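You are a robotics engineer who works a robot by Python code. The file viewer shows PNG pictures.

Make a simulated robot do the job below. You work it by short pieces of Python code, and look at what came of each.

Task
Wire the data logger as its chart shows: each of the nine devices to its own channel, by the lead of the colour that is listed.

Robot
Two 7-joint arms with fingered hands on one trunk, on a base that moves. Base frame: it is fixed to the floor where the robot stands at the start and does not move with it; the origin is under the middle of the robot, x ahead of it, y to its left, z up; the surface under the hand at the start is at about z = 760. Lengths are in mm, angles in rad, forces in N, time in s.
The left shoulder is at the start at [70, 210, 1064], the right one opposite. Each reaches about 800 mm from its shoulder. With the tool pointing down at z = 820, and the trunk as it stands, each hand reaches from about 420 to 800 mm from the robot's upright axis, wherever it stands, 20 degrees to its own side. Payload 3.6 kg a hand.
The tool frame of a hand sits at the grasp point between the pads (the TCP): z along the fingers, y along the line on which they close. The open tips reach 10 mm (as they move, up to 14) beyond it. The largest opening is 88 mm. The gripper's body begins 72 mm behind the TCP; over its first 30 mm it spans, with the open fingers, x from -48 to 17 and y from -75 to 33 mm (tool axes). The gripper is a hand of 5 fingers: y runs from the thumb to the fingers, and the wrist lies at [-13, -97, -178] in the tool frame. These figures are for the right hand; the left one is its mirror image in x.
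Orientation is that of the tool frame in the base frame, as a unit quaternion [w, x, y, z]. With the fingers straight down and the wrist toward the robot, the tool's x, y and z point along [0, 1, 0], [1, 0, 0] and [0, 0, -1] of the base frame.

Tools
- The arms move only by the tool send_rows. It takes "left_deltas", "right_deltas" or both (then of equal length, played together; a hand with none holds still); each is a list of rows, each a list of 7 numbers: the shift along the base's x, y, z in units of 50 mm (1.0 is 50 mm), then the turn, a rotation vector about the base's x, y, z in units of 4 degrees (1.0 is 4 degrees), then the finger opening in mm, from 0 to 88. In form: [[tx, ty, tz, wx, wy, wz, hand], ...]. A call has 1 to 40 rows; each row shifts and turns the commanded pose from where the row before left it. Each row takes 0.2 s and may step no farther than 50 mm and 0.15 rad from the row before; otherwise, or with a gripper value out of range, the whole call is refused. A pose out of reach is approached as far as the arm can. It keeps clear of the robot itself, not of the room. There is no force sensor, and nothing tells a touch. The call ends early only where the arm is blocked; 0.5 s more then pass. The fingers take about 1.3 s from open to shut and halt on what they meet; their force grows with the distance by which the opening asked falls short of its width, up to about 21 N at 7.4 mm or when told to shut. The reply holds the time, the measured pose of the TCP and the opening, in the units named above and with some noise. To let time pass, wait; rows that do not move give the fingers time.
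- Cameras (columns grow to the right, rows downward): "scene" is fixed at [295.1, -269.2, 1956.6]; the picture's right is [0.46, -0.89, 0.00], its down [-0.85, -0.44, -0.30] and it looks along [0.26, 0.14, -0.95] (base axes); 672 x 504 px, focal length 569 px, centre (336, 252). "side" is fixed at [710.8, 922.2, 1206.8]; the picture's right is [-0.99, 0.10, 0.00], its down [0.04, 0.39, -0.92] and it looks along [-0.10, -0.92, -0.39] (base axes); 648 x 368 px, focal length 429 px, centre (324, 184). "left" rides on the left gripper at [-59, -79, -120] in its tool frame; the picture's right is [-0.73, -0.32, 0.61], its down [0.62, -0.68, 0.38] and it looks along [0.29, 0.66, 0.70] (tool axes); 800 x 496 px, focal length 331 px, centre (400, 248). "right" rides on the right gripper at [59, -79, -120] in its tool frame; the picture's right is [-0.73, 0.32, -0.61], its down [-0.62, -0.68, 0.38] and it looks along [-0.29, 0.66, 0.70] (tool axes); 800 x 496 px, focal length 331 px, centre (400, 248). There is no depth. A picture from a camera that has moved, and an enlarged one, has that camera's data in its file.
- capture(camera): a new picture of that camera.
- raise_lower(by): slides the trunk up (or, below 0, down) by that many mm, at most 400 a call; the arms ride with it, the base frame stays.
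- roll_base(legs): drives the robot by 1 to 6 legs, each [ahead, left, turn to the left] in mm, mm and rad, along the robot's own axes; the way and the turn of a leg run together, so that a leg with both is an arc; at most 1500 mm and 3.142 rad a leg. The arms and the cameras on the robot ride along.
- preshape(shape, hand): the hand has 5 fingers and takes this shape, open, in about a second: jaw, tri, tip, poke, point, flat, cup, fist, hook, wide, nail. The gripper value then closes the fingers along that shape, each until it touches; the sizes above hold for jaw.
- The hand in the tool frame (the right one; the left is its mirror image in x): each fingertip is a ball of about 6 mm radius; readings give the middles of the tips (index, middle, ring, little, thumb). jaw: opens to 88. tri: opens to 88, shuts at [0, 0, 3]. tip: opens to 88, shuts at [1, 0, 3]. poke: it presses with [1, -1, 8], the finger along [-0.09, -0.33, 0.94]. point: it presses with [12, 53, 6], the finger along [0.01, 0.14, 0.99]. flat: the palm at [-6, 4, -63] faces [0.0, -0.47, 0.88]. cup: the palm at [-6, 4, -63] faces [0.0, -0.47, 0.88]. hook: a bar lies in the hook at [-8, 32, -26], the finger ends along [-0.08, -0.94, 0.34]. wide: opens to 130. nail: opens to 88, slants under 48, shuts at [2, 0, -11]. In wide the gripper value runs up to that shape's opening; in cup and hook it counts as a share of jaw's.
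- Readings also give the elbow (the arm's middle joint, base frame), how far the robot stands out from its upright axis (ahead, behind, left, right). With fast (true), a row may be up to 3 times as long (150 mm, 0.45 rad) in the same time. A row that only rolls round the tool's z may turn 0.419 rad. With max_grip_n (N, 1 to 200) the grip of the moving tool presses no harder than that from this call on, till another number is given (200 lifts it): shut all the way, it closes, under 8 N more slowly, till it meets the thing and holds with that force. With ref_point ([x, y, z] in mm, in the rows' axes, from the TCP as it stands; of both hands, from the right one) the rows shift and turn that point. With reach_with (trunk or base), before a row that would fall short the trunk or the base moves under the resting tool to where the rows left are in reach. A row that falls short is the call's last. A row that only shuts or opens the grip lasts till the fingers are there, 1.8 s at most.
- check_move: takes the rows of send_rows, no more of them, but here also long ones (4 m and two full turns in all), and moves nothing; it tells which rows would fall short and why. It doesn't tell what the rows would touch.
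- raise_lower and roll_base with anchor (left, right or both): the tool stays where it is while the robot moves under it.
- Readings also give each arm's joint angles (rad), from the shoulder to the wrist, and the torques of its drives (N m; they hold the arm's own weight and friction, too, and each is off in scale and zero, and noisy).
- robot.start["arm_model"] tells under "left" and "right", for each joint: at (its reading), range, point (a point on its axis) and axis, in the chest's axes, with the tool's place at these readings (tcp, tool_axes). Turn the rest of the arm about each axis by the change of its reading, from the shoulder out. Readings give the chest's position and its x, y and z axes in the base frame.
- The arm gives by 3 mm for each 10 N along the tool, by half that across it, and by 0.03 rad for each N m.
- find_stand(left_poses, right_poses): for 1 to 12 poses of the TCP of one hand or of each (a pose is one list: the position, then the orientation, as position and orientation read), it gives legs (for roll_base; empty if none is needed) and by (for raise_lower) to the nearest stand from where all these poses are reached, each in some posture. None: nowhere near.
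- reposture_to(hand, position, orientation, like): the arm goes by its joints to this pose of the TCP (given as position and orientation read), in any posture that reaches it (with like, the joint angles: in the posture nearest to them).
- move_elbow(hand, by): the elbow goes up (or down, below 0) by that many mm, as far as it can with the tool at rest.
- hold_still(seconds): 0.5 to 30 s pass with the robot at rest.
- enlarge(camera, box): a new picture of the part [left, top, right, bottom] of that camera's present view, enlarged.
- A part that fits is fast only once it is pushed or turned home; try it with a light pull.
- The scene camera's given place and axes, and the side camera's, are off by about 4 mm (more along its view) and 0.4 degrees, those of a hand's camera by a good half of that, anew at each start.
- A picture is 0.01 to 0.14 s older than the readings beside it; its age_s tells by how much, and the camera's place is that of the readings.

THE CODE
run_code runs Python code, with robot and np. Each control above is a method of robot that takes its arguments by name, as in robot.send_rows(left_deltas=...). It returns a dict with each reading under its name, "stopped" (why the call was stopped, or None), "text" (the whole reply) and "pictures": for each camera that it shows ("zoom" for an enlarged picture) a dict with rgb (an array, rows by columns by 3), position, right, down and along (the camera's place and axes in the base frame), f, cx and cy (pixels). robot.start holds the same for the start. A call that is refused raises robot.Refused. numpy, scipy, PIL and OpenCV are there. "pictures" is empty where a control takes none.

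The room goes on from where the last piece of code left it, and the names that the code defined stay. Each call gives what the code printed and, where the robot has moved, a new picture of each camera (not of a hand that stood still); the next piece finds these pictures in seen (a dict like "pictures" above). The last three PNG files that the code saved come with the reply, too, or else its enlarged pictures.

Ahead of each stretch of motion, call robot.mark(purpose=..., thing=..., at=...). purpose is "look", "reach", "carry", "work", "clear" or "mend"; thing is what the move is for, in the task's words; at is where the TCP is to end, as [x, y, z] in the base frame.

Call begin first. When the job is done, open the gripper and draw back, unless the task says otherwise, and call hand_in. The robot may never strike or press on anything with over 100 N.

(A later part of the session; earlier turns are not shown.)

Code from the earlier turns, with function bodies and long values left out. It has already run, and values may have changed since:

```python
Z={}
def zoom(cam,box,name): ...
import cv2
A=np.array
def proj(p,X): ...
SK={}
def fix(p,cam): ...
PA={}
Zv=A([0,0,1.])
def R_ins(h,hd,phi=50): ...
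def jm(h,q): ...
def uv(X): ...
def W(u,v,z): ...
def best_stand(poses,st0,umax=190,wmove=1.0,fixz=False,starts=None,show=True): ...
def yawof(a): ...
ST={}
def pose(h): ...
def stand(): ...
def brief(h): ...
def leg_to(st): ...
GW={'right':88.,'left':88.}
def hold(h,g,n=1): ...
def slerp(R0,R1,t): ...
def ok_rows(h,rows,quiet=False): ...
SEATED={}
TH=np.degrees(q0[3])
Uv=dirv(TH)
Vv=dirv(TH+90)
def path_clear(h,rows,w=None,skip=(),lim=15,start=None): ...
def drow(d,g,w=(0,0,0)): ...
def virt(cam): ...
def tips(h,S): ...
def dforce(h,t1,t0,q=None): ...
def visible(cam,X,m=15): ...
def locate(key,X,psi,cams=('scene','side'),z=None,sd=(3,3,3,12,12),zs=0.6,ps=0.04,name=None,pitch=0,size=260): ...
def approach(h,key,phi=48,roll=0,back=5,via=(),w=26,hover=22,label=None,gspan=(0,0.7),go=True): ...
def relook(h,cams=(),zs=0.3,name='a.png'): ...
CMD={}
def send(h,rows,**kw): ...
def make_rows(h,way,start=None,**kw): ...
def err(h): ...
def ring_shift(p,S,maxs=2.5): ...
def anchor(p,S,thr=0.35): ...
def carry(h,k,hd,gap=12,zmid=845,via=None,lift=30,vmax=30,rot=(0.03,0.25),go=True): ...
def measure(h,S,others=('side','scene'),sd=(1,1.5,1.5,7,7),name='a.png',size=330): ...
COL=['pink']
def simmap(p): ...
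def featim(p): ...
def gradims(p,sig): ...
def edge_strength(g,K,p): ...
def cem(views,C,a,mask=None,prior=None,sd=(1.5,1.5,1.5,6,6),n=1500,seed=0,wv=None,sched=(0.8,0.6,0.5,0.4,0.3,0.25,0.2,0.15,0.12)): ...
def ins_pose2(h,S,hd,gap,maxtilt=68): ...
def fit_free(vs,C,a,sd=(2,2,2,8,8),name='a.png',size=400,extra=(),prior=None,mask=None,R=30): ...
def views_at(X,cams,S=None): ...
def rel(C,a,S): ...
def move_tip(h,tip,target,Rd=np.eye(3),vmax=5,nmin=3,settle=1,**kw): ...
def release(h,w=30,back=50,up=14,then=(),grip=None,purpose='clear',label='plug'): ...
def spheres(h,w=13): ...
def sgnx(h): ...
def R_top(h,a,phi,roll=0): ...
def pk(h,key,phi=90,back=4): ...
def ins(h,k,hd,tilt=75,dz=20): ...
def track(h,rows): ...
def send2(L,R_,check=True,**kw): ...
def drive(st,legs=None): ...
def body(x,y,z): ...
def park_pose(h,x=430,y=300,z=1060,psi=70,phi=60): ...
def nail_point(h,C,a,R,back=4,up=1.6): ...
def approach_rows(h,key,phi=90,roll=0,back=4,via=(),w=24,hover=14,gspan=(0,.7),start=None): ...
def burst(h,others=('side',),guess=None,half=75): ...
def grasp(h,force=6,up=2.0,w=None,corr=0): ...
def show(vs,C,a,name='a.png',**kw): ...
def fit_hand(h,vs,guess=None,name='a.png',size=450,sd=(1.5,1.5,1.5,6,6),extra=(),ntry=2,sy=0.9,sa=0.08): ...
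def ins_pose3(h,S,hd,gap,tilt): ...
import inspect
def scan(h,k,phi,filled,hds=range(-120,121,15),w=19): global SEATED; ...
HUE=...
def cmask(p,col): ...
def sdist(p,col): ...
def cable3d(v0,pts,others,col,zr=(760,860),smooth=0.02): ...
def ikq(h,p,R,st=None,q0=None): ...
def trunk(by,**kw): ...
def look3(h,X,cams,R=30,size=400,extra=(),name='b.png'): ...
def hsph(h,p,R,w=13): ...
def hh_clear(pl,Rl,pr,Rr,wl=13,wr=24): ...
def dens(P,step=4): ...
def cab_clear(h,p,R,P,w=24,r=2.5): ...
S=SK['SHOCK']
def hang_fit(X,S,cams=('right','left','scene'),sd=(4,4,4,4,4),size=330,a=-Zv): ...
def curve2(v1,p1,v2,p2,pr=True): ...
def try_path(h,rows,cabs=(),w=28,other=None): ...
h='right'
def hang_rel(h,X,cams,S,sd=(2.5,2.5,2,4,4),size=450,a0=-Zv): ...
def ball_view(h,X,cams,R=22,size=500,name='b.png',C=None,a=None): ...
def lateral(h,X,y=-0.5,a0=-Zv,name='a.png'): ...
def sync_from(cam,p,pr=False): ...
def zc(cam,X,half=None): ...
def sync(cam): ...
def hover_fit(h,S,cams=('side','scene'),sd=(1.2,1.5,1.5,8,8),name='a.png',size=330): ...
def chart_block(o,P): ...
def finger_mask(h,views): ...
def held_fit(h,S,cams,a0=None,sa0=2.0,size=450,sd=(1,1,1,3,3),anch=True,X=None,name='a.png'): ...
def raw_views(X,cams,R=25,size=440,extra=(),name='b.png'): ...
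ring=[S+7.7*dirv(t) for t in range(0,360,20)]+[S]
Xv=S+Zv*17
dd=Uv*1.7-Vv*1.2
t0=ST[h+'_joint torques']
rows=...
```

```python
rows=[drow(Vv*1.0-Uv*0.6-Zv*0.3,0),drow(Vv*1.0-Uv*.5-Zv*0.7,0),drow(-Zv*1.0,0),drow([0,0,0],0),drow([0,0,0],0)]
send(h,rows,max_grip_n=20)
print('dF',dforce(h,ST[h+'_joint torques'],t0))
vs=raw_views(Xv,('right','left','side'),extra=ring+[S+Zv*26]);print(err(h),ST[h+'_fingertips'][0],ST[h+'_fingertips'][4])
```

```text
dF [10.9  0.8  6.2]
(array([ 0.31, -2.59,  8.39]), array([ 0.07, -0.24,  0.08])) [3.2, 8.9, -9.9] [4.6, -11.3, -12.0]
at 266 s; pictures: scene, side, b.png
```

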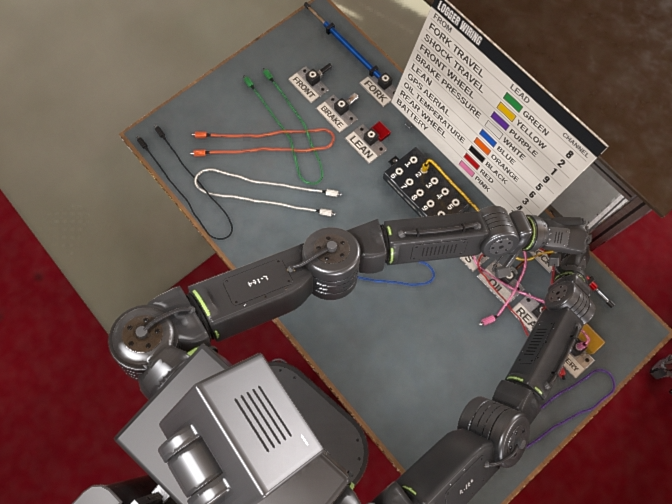

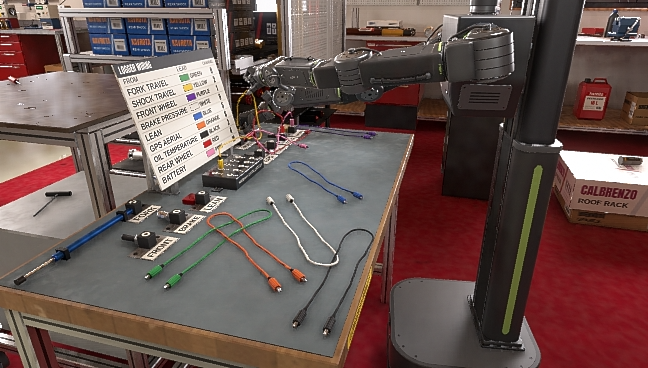

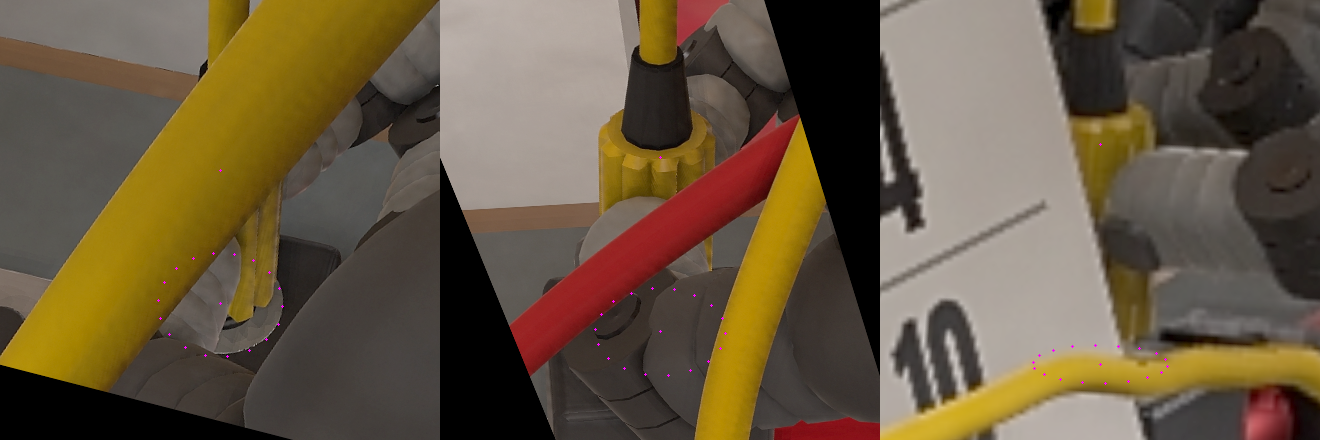

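```python
rows=[drow(-Zv*1.5-Uv*.3,0),drow(-Zv*1.5-Uv*.3,0),drow([0,0,0],0),drow([0,0,0],0)]
send(h,rows,max_grip_n=21)
print('dF',dforce(h,ST[h+'_joint torques'],t0))
vs=raw_views(Xv,('right','left','side'),extra=ring+[S+Zv*26]);print(err(h),ST[h+'_fingertips'])
```

```text
dF [10.9  1.5  5.2]
(array([ 1.74, -0.7 ,  7.65]), array([ 0.14, -0.22,  0.11])) [[3.2, 8.9, -9.9], [-7.3, -2.4, -50.0], [-20.8, -3.6, -55.1], [-31.6, -5.3, -58.9], [3.6, -10.8, -12.0]]
at 267 s; pictures: scene, right, side, b.png
```

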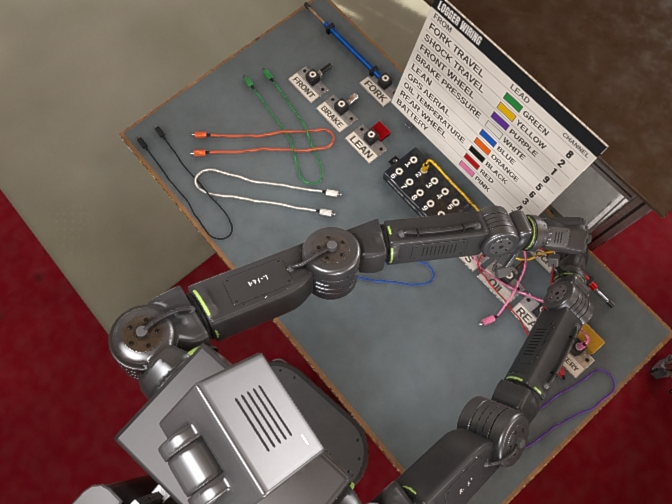

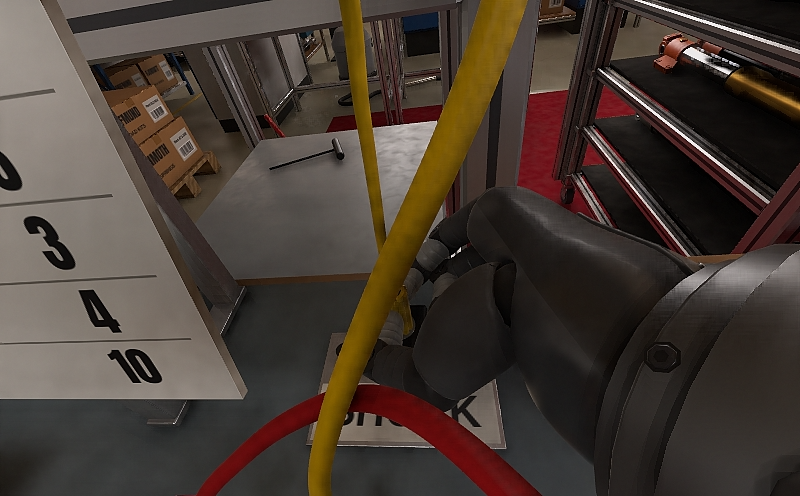

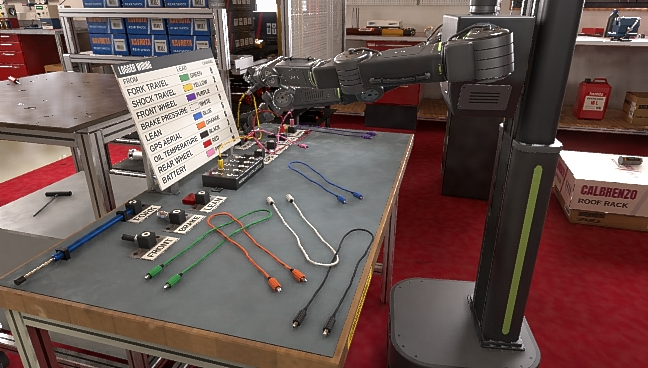

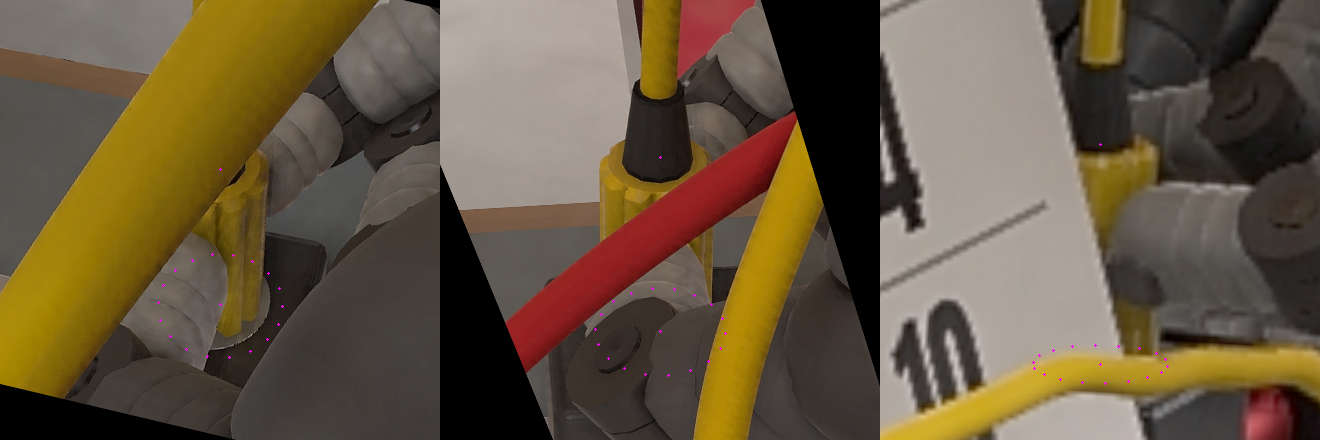

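```python
SEATED['SHOCK']='yellow'
h='right';p0,R0=CMD[h];pm=pose(h)[0]-Zv*2
Rv=R_ins('right',TH+58,-48)
way=[(pm-R0[:,2]*25,R0),(pm-R0[:,2]*55,slerp(R0,Rv,.25)),(W(945,-262,890),Rv),(W(850,-330,935),Rv),(W(730,-340,960),R_ins('right',TH+60,-50))]
GW[h]=26
rows=[drow(pm-p0,0),drow([0,0,0],26)]+make_rows(h,way,start=(pm,R0),grip=26,vmax=36)
robot.mark(purpose='clear',thing='yellow plug in SHOCK',at=way[-1][0].tolist())
print(len(rows),path_clear(h,rows[3:],start=(pm,R0)))
if ok_rows(h,rows): send(h,rows)
vs=raw_views(S+Zv*14,('right','left','side'),extra=[S,S+Zv*26],size=330)
p=virt('side');u0,v0=proj(p,W(880,-120,850))
zoom('side',[int(u0-70),int(v0-40),int(u0+70),int(v0+40)],'d1')
zoom('right',[40,150,420,460],'r1')
```

```text
16 {'plugSHOCK': (12.9, 17, 0)}
at 272 s; pictures: scene, right, side, b.png, d1.png, r1.png
```

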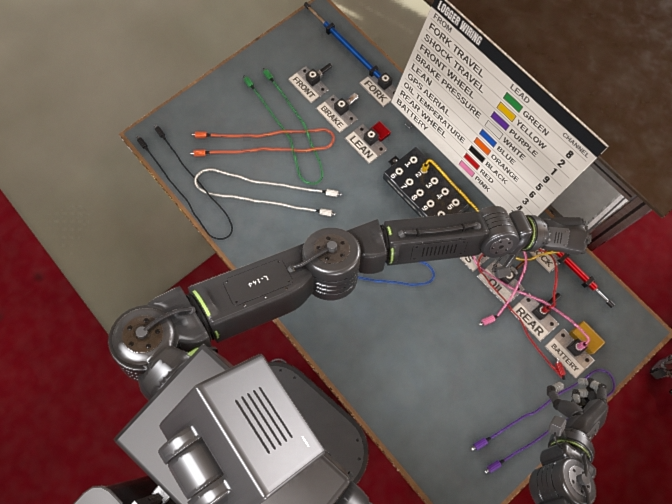

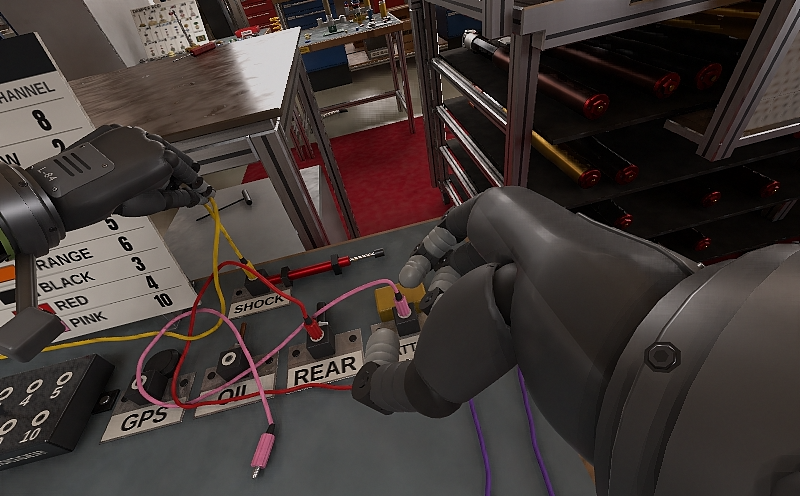

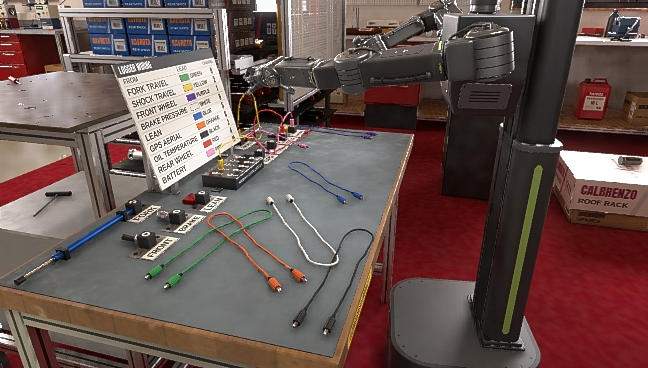

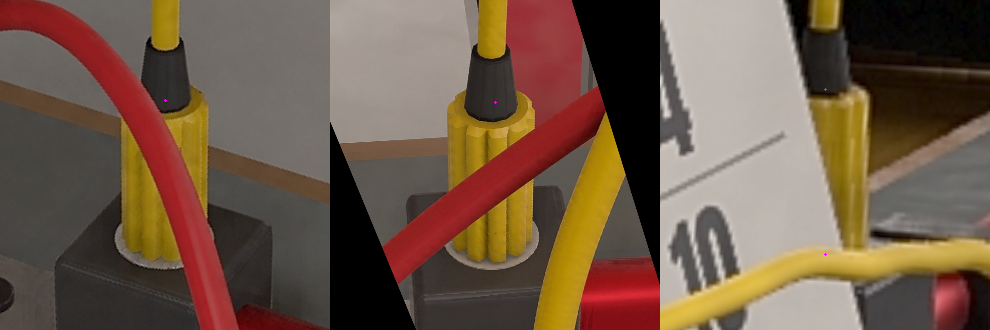

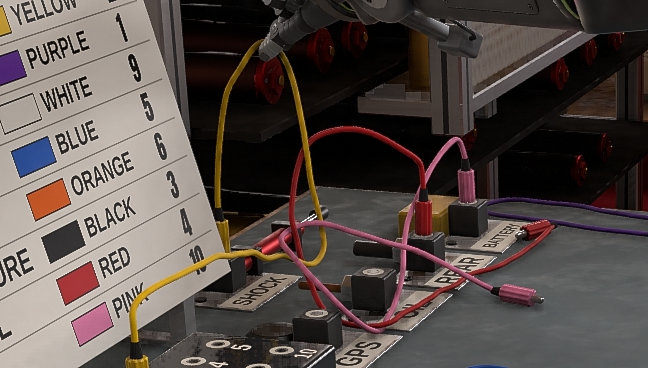

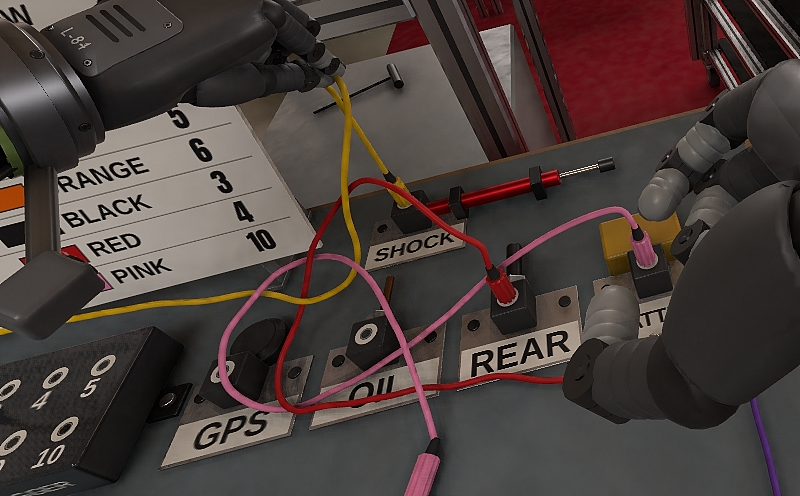

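```python
zoom('scene',[125,60,375,250],'s1')
zoom('scene',[170,150,270,250],'s2')
zoom('side',[250,185,400,345],'d1')
```

```text
at 272 s; pictures: s1.png, s2.png, d1.png
```

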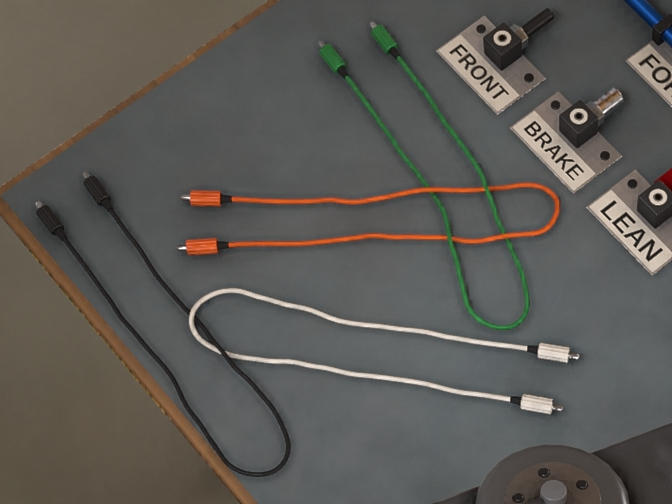

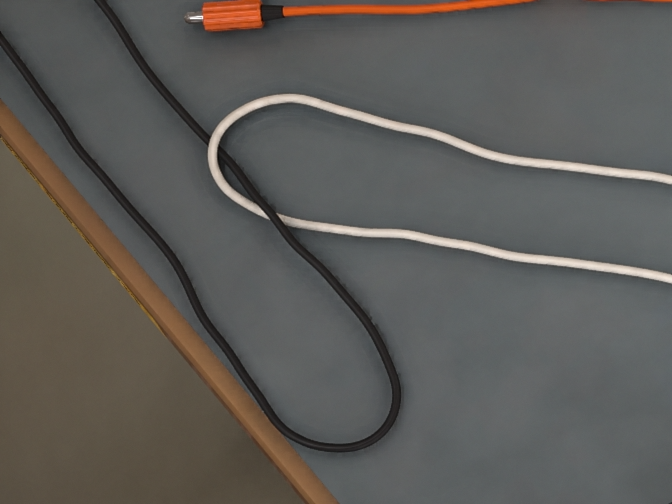

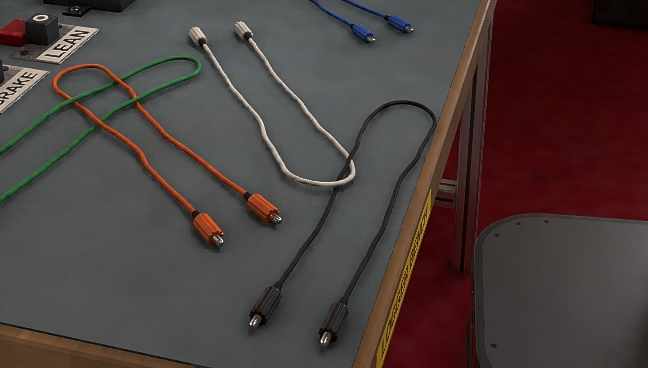

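```python
h='left';p0,R0=CMD[h];print(uv(p0))
P1=W(938,-222,888)
q,e,P=ikq('left',P1,R0,q0=A(ST['left_joint angles']));print(np.round(q,2),round(e,1))
rows=make_rows(h,[(W(940,-205,920),R0),(P1,R0)],vmax=22)
Pp,Rp=park_pose('left')
rows+=[drow([0,0,0],24)]
GW[h]=24
way=[(P1-R0[:,2]*45+Zv*8,R0),(W(800,-90,1000),slerp(R0,Rp,.3)),(Pp,Rp)]
rows2=make_rows(h,way,start=(P1,R0),grip=26,vmax=42);GW[h]=0
print(len(rows),len(rows2),path_clear(h,rows+rows2),uv(Pp))
robot.mark(purpose='clear',thing='yellow lead',at=Pp.tolist())
if ok_rows(h,rows+rows2): send(h,rows+rows2);GW[h]=26
zoom('scene',[405,150,625,370],'s1')
zoom('right',[40,150,420,460],'r1')
```

```text
[ 948.1 -180.9  940.1]
[ 1.3  -0.37 -1.57  0.35  1.97 -0.08 -1.11] 20.5
7 18 {} [ 584.7  274.8 1060. ]
left hand would fall short: row 4, 5, 11, 12, 13, 14, 15, 16, 17, 18, 19, 20, 21, 22, 23, 24 (row 4: joint 2 at its end (1 is at the shoulder); short by 9.0 mm and 0.0 rad; another posture of the arm reaches the last pose; with reach_with the robot looks for a place from which the rows are in reach)
left fingertips at the last pose, as now bent (base frame): [[648.0, 35.0, 1057.0], [638.0, 67.0, 1099.0], [634.0, 82.0, 1098.0], [632.0, 93.0, 1096.0], [640.0, 36.0, 1057.0]]
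at 272 s; pictures: scene, side, s1.png, r1.png
```

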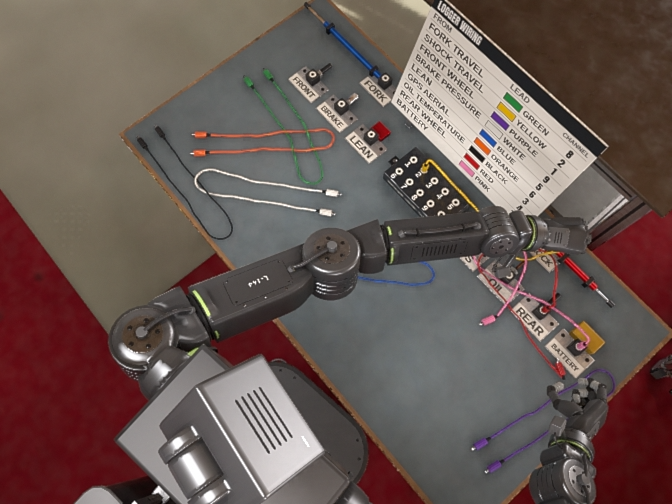

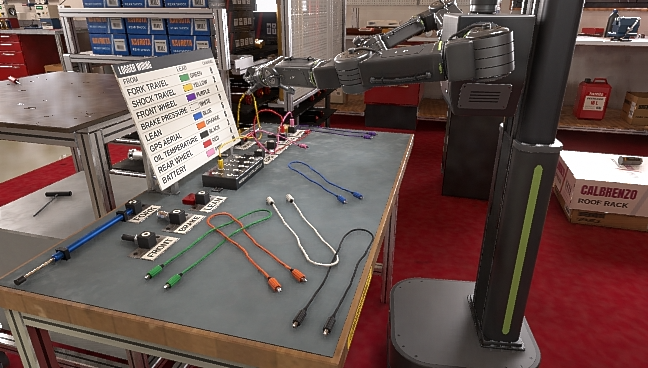

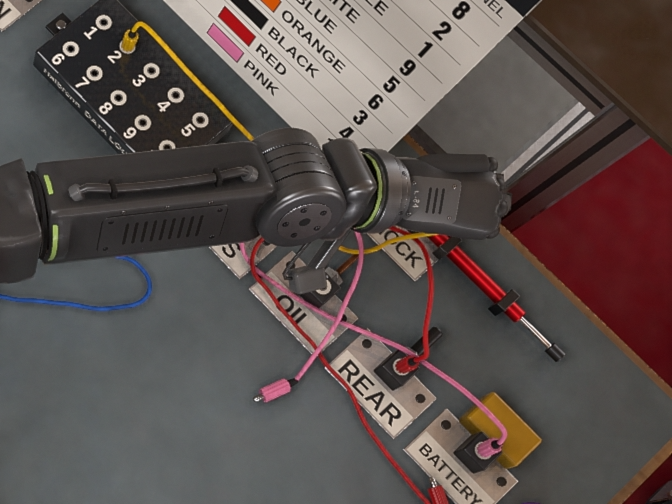

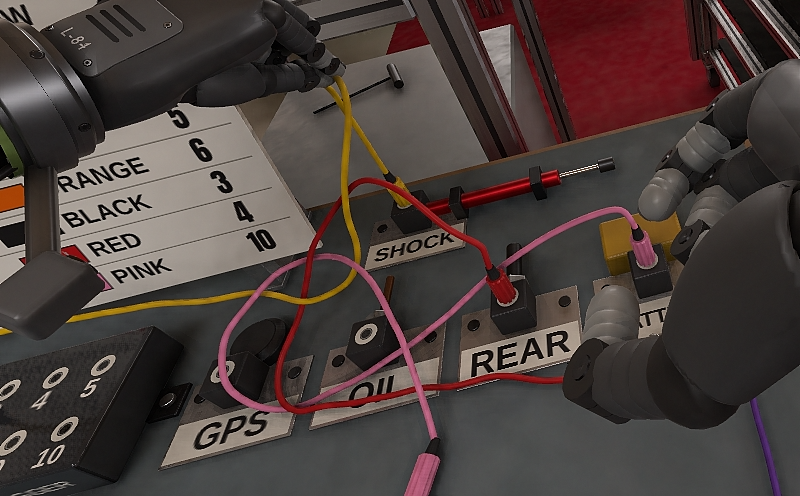

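```python
print(np.round(ST['left_joint angles'],2))
P1=W(936,-198,918)
GW[h]=0
rows=make_rows(h,[(P1,R0)],vmax=14,nmin=3)+[drow([0,0,0],24)]
GW[h]=24
way=[(P1-R0[:,2]*45+Zv*10,R0),(W(790,-70,990),slerp(R0,Rp,.3)),(Pp-Zv*40,Rp)]
rows2=make_rows(h,way,start=(P1,R0),grip=26,vmax=42);GW[h]=0
print(len(rows),len(rows2),path_clear(h,rows+rows2))
if ok_rows(h,rows+rows2):
    send(h,rows+rows2);GW[h]=26
    zoom('scene',[405,150,625,370],'s1')
    zoom('right',[40,150,420,460],'r1')
```

```text
[ 1.36 -0.28 -1.38  0.44  1.64 -0.22 -0.92]
6 17 {}
at 278 s; pictures: scene, left, side, s1.png, r1.png
```

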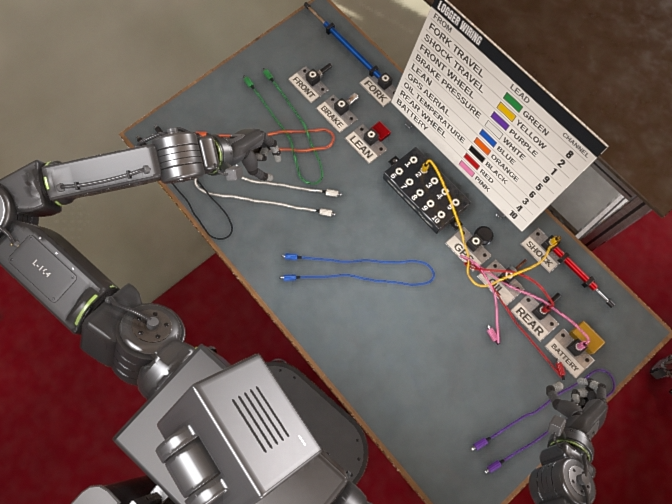

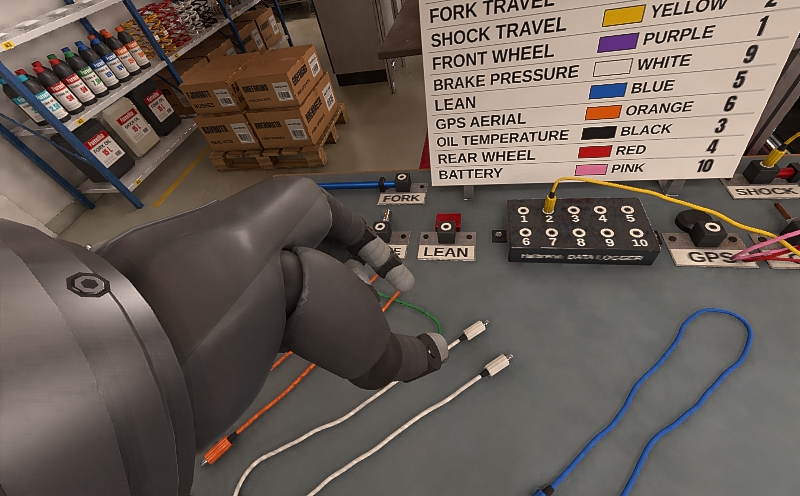

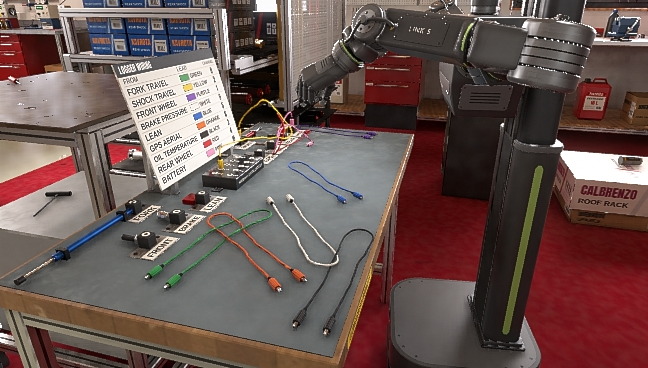

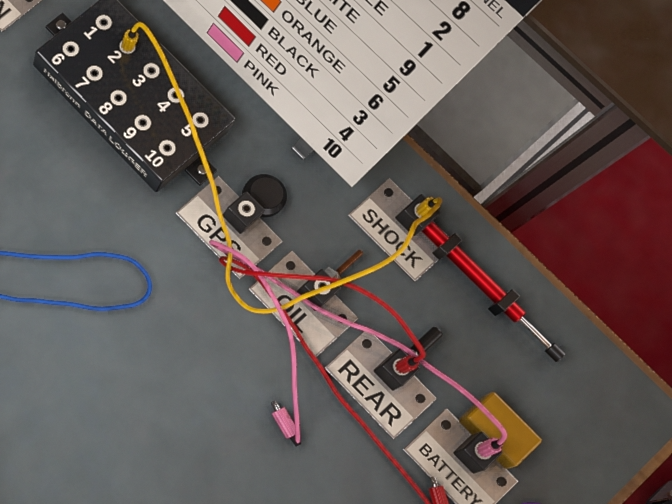

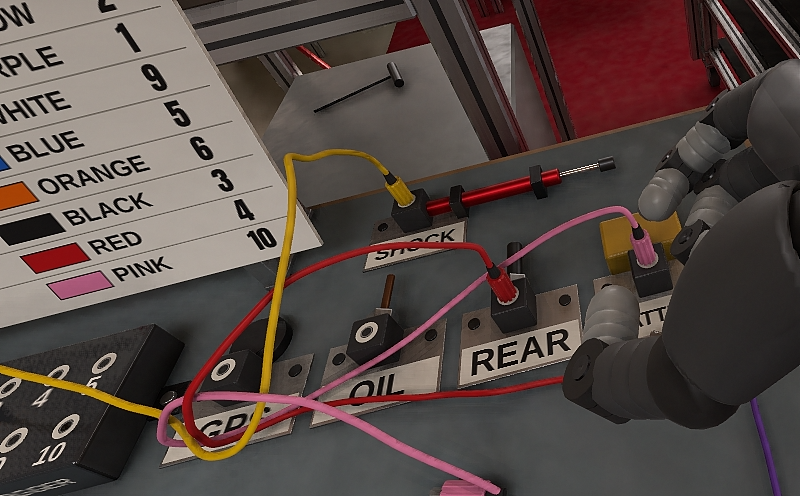

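```python
p=virt('side');u0,v0=proj(p,W(860,-60,840))
zoom('side',[int(u0-60),int(v0-34),int(u0+60),int(v0+34)],'d1')
zoom('left',[530,120,800,290],'l1')
```

```text
at 278 s; pictures: d1.png, l1.png
```

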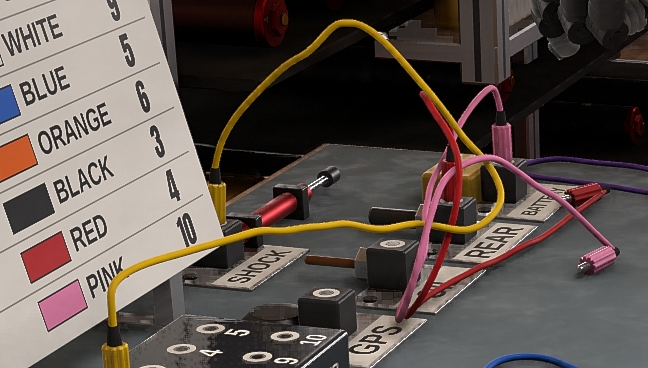

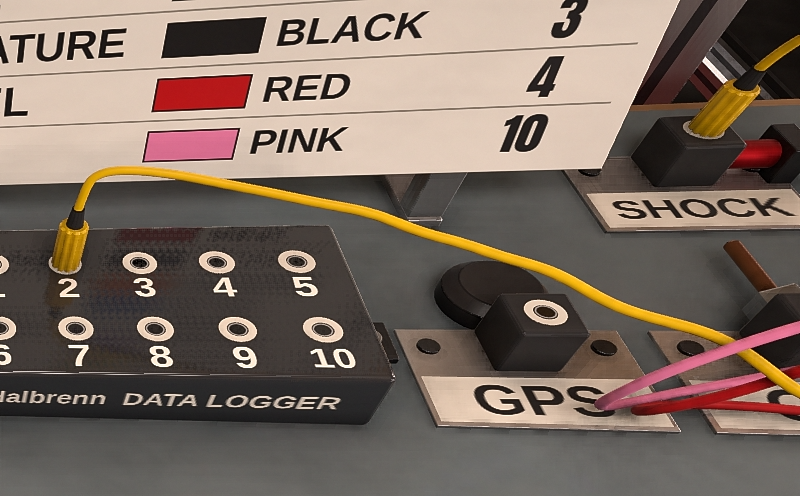

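```python
d1,r1,l1,s1=fix(Z['d1'],'side'),fix(Z['r1'],'right'),fix(Z['l1'],'left'),fix(Z['s1'],'scene')
yd=[(112,320),(112,290),(128,272),(170,257),(220,241),(270,231),(340,223),(390,228),(440,227),(475,226),(498,205),(492,170),(465,140),(440,105),(410,68),(380,37),(345,22),(305,52),(265,85),(230,125),(216,170)]
Ya=curve2(l1,[(80,205),(92,180),(125,171),(180,176),(240,188),(300,199),(360,211),(420,231),(490,252),(560,276),(620,305),(700,330),(780,382)],d1,yd[:11])
Yb=curve2(r1,[(215,458),(250,435),(265,390),(272,330),(283,265),(292,205),(290,160),(320,154),(355,153),(383,170)],d1,yd[9:])
RA=curve2(r1,[(487,255),(450,246),(400,244),(350,254),(300,276),(255,312),(215,358),(192,395),(190,430)],d1,[(452,175),(445,140),(432,110),(422,92),(435,105),(452,135),(458,170),(455,215),(440,260),(425,295),(410,315)])
```

```text
[[888, 146, 832], [887, 144, 847], [886, 131, 853], [887, 108, 848], [876, 86, 850], [868, 65, 850], [862, 44, 848], [850, 26, 847], [842, 3, 843], [832, -19, 838], [823, -37, 832], [817, -63, 825], [793, -77, 823]] res [0.1 0.5 1.4 0.3 0.  0.2 0.2 0.3 0.3 0.3 0.5 0.2 0.3]
[[775, -105, 829], [782, -121, 830], [795, -136, 847], [817, -145, 866], [841, -156, 887], [866, -165, 906], [894, -162, 916], [918, -163, 900], [952, -163, 871], [978, -158, 831]] res [0.3 0.2 0.3 0.1 0.6 0.3 0.4 0.7 0.1 0.1]
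[[864, -247, 829], [863, -230, 847], [858, -206, 864], [851, -183, 873], [840, -160, 878], [824, -139, 875], [808, -118, 867], [798, -102, 855], [794, -85, 830]] res [0.4 0.2 0.5 0.5 0.2 0.  0.1 0.4 0.1]
at 278 s; pictures: none, as the robot has not moved
```

```python
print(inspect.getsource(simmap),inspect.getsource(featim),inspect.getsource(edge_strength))
print({k:(uv(v[0]).tolist(),round((yawof(v[1])-TH+180)%360-180)) for k,v in PA.items()})
COL[0]='black'
kB=min([k for k in PA if k[0]=='black'],key=lambda k:uv(PA[k][0])[0]);print(kB)
im=locate(kB,PA[kB][0],yawof(PA[kB][1]),name='a.png',sd=(1.5,1.5,1,4,4),size=330)
for st0 in ([*W(60,650,0)[:2],TH,1150],[*W(150,420,0)[:2],TH+35,1150]):
    st,Q=best_stand([pk('right',kB,65,6)],stand(),umax=190,wmove=1,starts=[A(st0)])
for hd in(20,30,40):
    st,Q=best_stand([ins('right','3',hd,62)],stand(),umax=200,wmove=.3)
print('hd'.ljust(10),' '.join('%3d'%x for x in range(0,61,5)))
for phi in(55,60,65,70,75): print(str(phi).ljust(10),scan('right','3',phi,list(SEATED),hds=range(0,61,5)))
```

```text
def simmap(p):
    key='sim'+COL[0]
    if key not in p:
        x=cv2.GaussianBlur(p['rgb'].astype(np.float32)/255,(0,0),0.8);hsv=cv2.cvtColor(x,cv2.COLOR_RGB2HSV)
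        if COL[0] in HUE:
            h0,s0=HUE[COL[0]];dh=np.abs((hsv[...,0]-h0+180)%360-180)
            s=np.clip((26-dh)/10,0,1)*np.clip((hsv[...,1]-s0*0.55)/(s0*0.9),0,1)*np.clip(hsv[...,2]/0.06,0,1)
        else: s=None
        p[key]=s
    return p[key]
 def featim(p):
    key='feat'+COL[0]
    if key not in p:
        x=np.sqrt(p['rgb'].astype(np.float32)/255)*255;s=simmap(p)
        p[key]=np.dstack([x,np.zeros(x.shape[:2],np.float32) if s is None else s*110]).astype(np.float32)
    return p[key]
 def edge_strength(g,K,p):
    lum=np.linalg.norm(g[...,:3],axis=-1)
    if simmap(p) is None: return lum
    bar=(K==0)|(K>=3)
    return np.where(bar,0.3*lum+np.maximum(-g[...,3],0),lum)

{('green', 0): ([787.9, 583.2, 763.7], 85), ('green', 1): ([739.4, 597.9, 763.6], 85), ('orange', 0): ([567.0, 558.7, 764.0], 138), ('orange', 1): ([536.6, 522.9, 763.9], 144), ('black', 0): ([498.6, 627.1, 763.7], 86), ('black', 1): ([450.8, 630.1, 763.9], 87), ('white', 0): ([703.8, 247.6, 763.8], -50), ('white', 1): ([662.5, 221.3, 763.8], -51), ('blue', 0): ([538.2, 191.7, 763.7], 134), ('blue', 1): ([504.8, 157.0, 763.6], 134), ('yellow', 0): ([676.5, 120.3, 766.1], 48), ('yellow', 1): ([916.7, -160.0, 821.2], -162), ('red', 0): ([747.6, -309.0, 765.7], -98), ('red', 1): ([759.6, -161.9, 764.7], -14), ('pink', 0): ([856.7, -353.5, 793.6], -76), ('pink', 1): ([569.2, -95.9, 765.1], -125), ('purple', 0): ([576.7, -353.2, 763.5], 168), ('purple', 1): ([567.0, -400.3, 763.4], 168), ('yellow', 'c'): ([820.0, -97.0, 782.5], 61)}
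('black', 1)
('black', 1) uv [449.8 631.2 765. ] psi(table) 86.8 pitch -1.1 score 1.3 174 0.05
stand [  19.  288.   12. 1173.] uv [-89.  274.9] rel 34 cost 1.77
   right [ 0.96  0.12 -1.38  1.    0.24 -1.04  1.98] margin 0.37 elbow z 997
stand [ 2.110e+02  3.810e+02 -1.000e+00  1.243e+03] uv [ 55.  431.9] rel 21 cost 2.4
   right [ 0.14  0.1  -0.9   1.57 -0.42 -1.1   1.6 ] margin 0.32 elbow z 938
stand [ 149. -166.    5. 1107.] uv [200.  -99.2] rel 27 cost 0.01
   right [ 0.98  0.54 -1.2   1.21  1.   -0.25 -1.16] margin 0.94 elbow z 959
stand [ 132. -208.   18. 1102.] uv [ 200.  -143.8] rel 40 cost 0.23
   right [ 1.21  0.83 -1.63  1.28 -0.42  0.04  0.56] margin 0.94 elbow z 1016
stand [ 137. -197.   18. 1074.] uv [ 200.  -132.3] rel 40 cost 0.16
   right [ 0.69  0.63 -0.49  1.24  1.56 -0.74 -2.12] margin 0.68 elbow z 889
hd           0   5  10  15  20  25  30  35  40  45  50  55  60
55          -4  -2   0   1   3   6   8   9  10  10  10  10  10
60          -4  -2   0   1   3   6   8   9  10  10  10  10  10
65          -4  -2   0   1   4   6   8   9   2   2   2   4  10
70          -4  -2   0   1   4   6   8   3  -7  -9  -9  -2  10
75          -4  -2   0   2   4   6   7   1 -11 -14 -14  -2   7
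at 278 s; pictures: a.png
```

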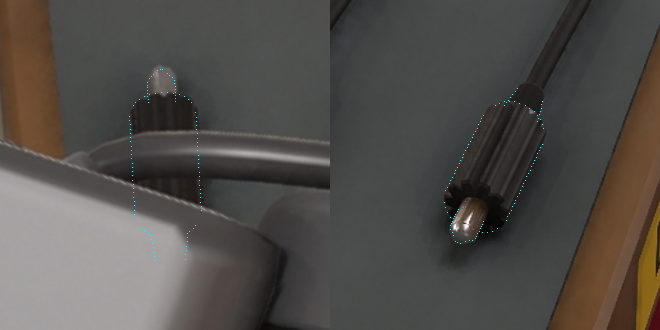

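```python
HUE8=dict(HUE)
def cmask(p,col):
    hsv=cv2.cvtColor(p['rgb'],cv2.COLOR_RGB2HSV).astype(int);H,S_,V=hsv[...,0],hsv[...,1],hsv[...,2]
    if col=='white': return (S_<60)&(V>150)
    if col=='black': return V<42
    lo,hi=HUE8[col];m=((H>=lo)&(H<=hi))|((H+180>=lo)&(H+180<=hi))
    return m&(S_>(70 if col=='pink' else 120))&(V>50)
for col,X in [('green',PA[('green',0)][0]),('orange',PA[('orange',0)][0]),('blue',PA[('blue',0)][0]),('purple',PA[('purple',0)][0]),('yellow',SK['2']+Zv*13),('red',SK['REAR']+Zv*10),('pink',SK['BATTERY']+Zv*13),('table',W(600,100,759))]:
    o=[]
    for cam in('scene','side','left','right'):
        if not visible(cam,X): continue
        q=zc(cam,X,half=None if cam in('scene','side') else 67);u_,v_=proj(q,X).astype(int);x=q['rgb'][v_-4:v_+5,u_-4:u_+5].astype(np.float32)/255
        o.append((cam,np.round(cv2.cvtColor(x.mean((0,1))[None,None],cv2.COLOR_RGB2HSV)[0,0],2).tolist()))
    print(col,[(c,[round(z,2) for z in v]) for c,v in o])
C,a=PA[kB]
Rp_=R_top('right',a,65)
lift=('right',C+Zv*130-Vv*120+Uv*10,R_ins('right',TH-5,50))
s0=stand();s0[3]=1135
for st0 in ([*W(40,560,0)[:2],TH,1135],[*W(30,380,0)[:2],TH+25,1135]):
    st,Q=best_stand([pk('right',kB,65,6),lift],s0,umax=190,wmove=.7,starts=[A(st0)],fixz=True)
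```

```text
green [('scene', [127.39, 0.55, 0.39]), ('side', [129.56, 0.57, 0.36]), ('left', [21.03, 0.15, 0.33])]
orange [('scene', [15.52, 0.66, 0.64]), ('side', [13.71, 0.71, 0.56]), ('left', [10.03, 0.15, 0.24])]
blue [('scene', [219.93, 0.7, 0.7]), ('side', [221.48, 0.63, 0.37])]
purple [('scene', [273.88, 0.57, 0.43]), ('side', [272.37, 0.61, 0.27])]
yellow [('scene', [44.78, 0.9, 0.74]), ('side', [41.86, 0.88, 0.44]), ('left', [41.96, 0.98, 0.58])]
red [('scene', [359.29, 0.79, 0.55]), ('side', [358.18, 0.76, 0.42]), ('right', [358.82, 0.86, 0.47])]
pink [('scene', [340.69, 0.48, 0.65]), ('side', [343.06, 0.5, 0.57]), ('right', [340.16, 0.52, 0.48])]
table [('scene', [196.3, 0.06, 0.4]), ('side', [200.28, 0.05, 0.38]), ('left', [40.21, 0.04, 0.41])]
stand [  99.  509.  -21. 1135.] uv [-96.8 509.3] rel 1 cost 1.39
   right [ 1.    0.15 -1.5   1.36  0.38 -0.97  1.69] margin 0.44 elbow z 967
   right [ 1.02  0.58 -1.29  1.93  0.47 -0.86 -0.31] margin 0.56 elbow z 997
stand [ -37.  359.    7. 1135.] uv [-167.9  319.6] rel 29 cost 1.04
   right [ 1.09  0.14 -1.43  0.89  0.45 -0.91  1.8 ] margin 0.51 elbow z 993
   right [ 1.25  0.69 -1.5   1.73  0.35 -0.92  0.15] margin 0.49 elbow z 1054
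at 278 s; pictures: 916_zoom.png, 917_zoom.png, 918_zoom.png
```

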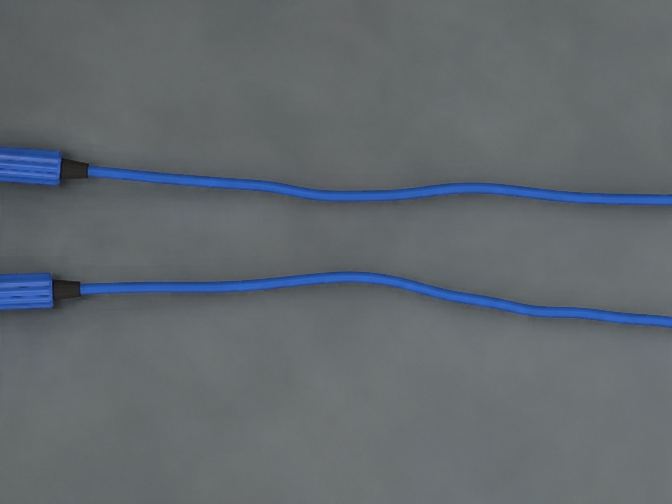

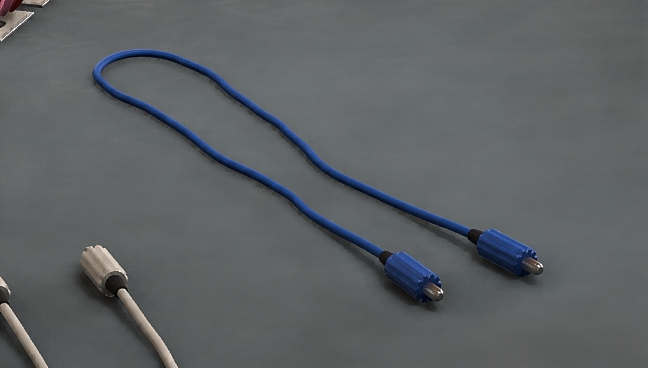

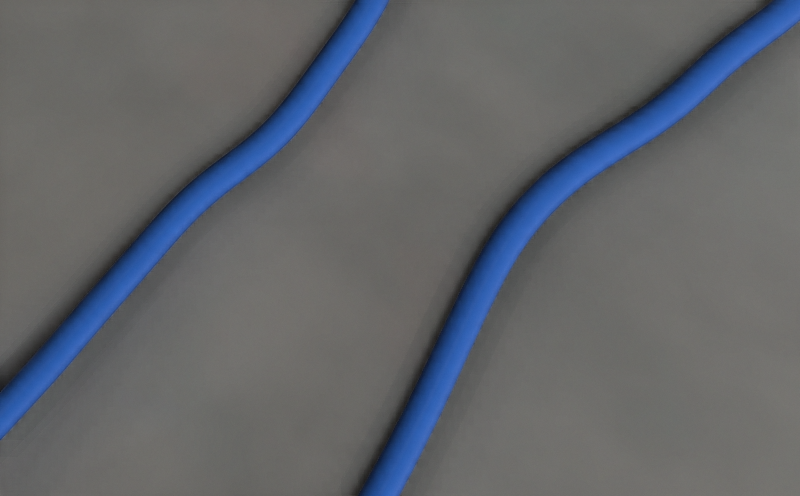

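```python
HUE={'green':(128,.32),'orange':(15,.42),'blue':(220,.4),'purple':(273,.35),'yellow':(44,.5),'red':(359,.45),'pink':(341,.27)}
st=A([*W(-85,460,0)[:2],TH+10,1135])
for hh_,p,R in (pk('right',kB,65,6),lift):
    q,e,P=ikq(hh_,p,R,st);print(np.round(q,2),round(e,1),round(jm(hh_,q).min(),2))
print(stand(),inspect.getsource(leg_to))
h='right'
robot.mark(purpose='reach',thing='black plug',at=pk(h,kB,65,6)[1].tolist())
drive(st)
print(uv(pose('right')[0]),uv(pose('left')[0]))
```

```text
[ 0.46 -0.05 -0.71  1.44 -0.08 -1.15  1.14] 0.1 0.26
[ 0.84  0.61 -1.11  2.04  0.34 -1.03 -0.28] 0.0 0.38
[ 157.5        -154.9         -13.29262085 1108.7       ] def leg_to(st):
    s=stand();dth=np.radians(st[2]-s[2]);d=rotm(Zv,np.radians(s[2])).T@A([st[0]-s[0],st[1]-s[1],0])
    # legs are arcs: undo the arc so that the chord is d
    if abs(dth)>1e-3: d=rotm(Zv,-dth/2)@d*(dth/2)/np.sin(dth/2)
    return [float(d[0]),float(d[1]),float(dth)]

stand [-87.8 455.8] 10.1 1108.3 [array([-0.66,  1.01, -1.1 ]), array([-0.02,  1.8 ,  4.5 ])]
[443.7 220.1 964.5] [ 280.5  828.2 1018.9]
at 282 s; pictures: scene, right, left, side
```

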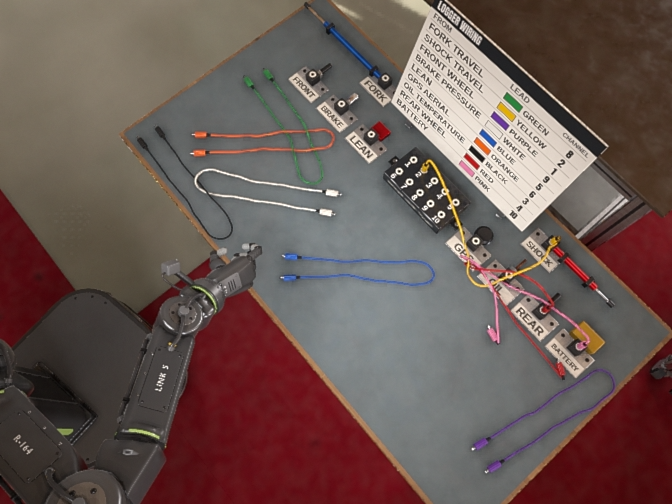

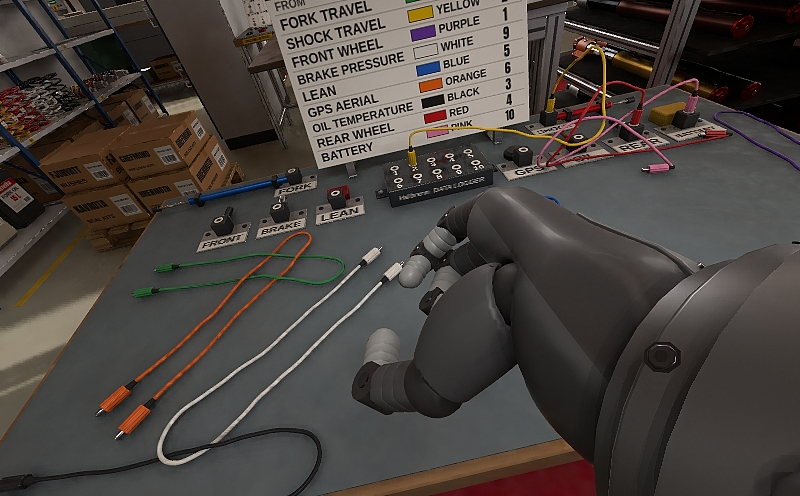

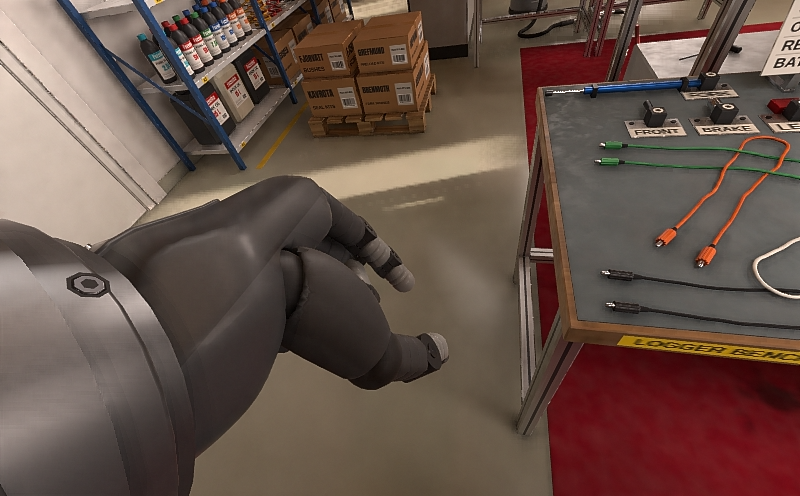

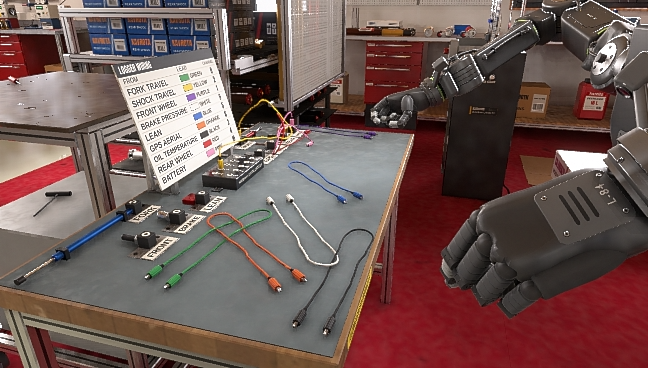

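```python
def rezero(h):
    sync(h);CMD[h]=(pose(h)[0],CMD[h][1])
rezero('right');rezero('left')
COL[0]='black'
im=locate(kB,PA[kB][0],yawof(PA[kB][1]),cams=('scene','side','left'),name=None,sd=(1,1,1,3,3),size=260)
rows=approach_rows(h,kB,65,0,back=6,via=[(W(450,470,900),.7)],w=24,hover=14)
if ok_rows(h,rows): send(h,rows+hold(h,24));GW[h]=24
brief(h);print(err(h))
C,a=relook(h,cams=('side','left'))
```

```text
sync right [ 0.81  1.18 -0.91] [0.03 0.   0.11]
sync left [-1.01 -0.7   0.27] [-0.11  0.01  0.21]
('black', 1) uv [449.9 629.7 766.4] psi(table) 87.9 pitch 0.9 score 2.02 287 0.06
14 rows; path {} at grasp {'table': (2.1, 0)}
right [649.  411.  769.2] w 24.3 q [ 0.93  0.28 -1.33  1.59  0.32 -1.14  1.72] elb [343. 129. 928.] tips [2.0, 18.4, -11.2] [1.7, -19.0, -10.8] t 286.3
(array([-1.55, -4.53, -1.75]), array([ 0.25, -0.1 ,  0.06]))
relook shift [-0.6  1.9 -0.6] dpsi -0.8 score 1.86 290
at 286 s; pictures: scene, right, side, a.png
```

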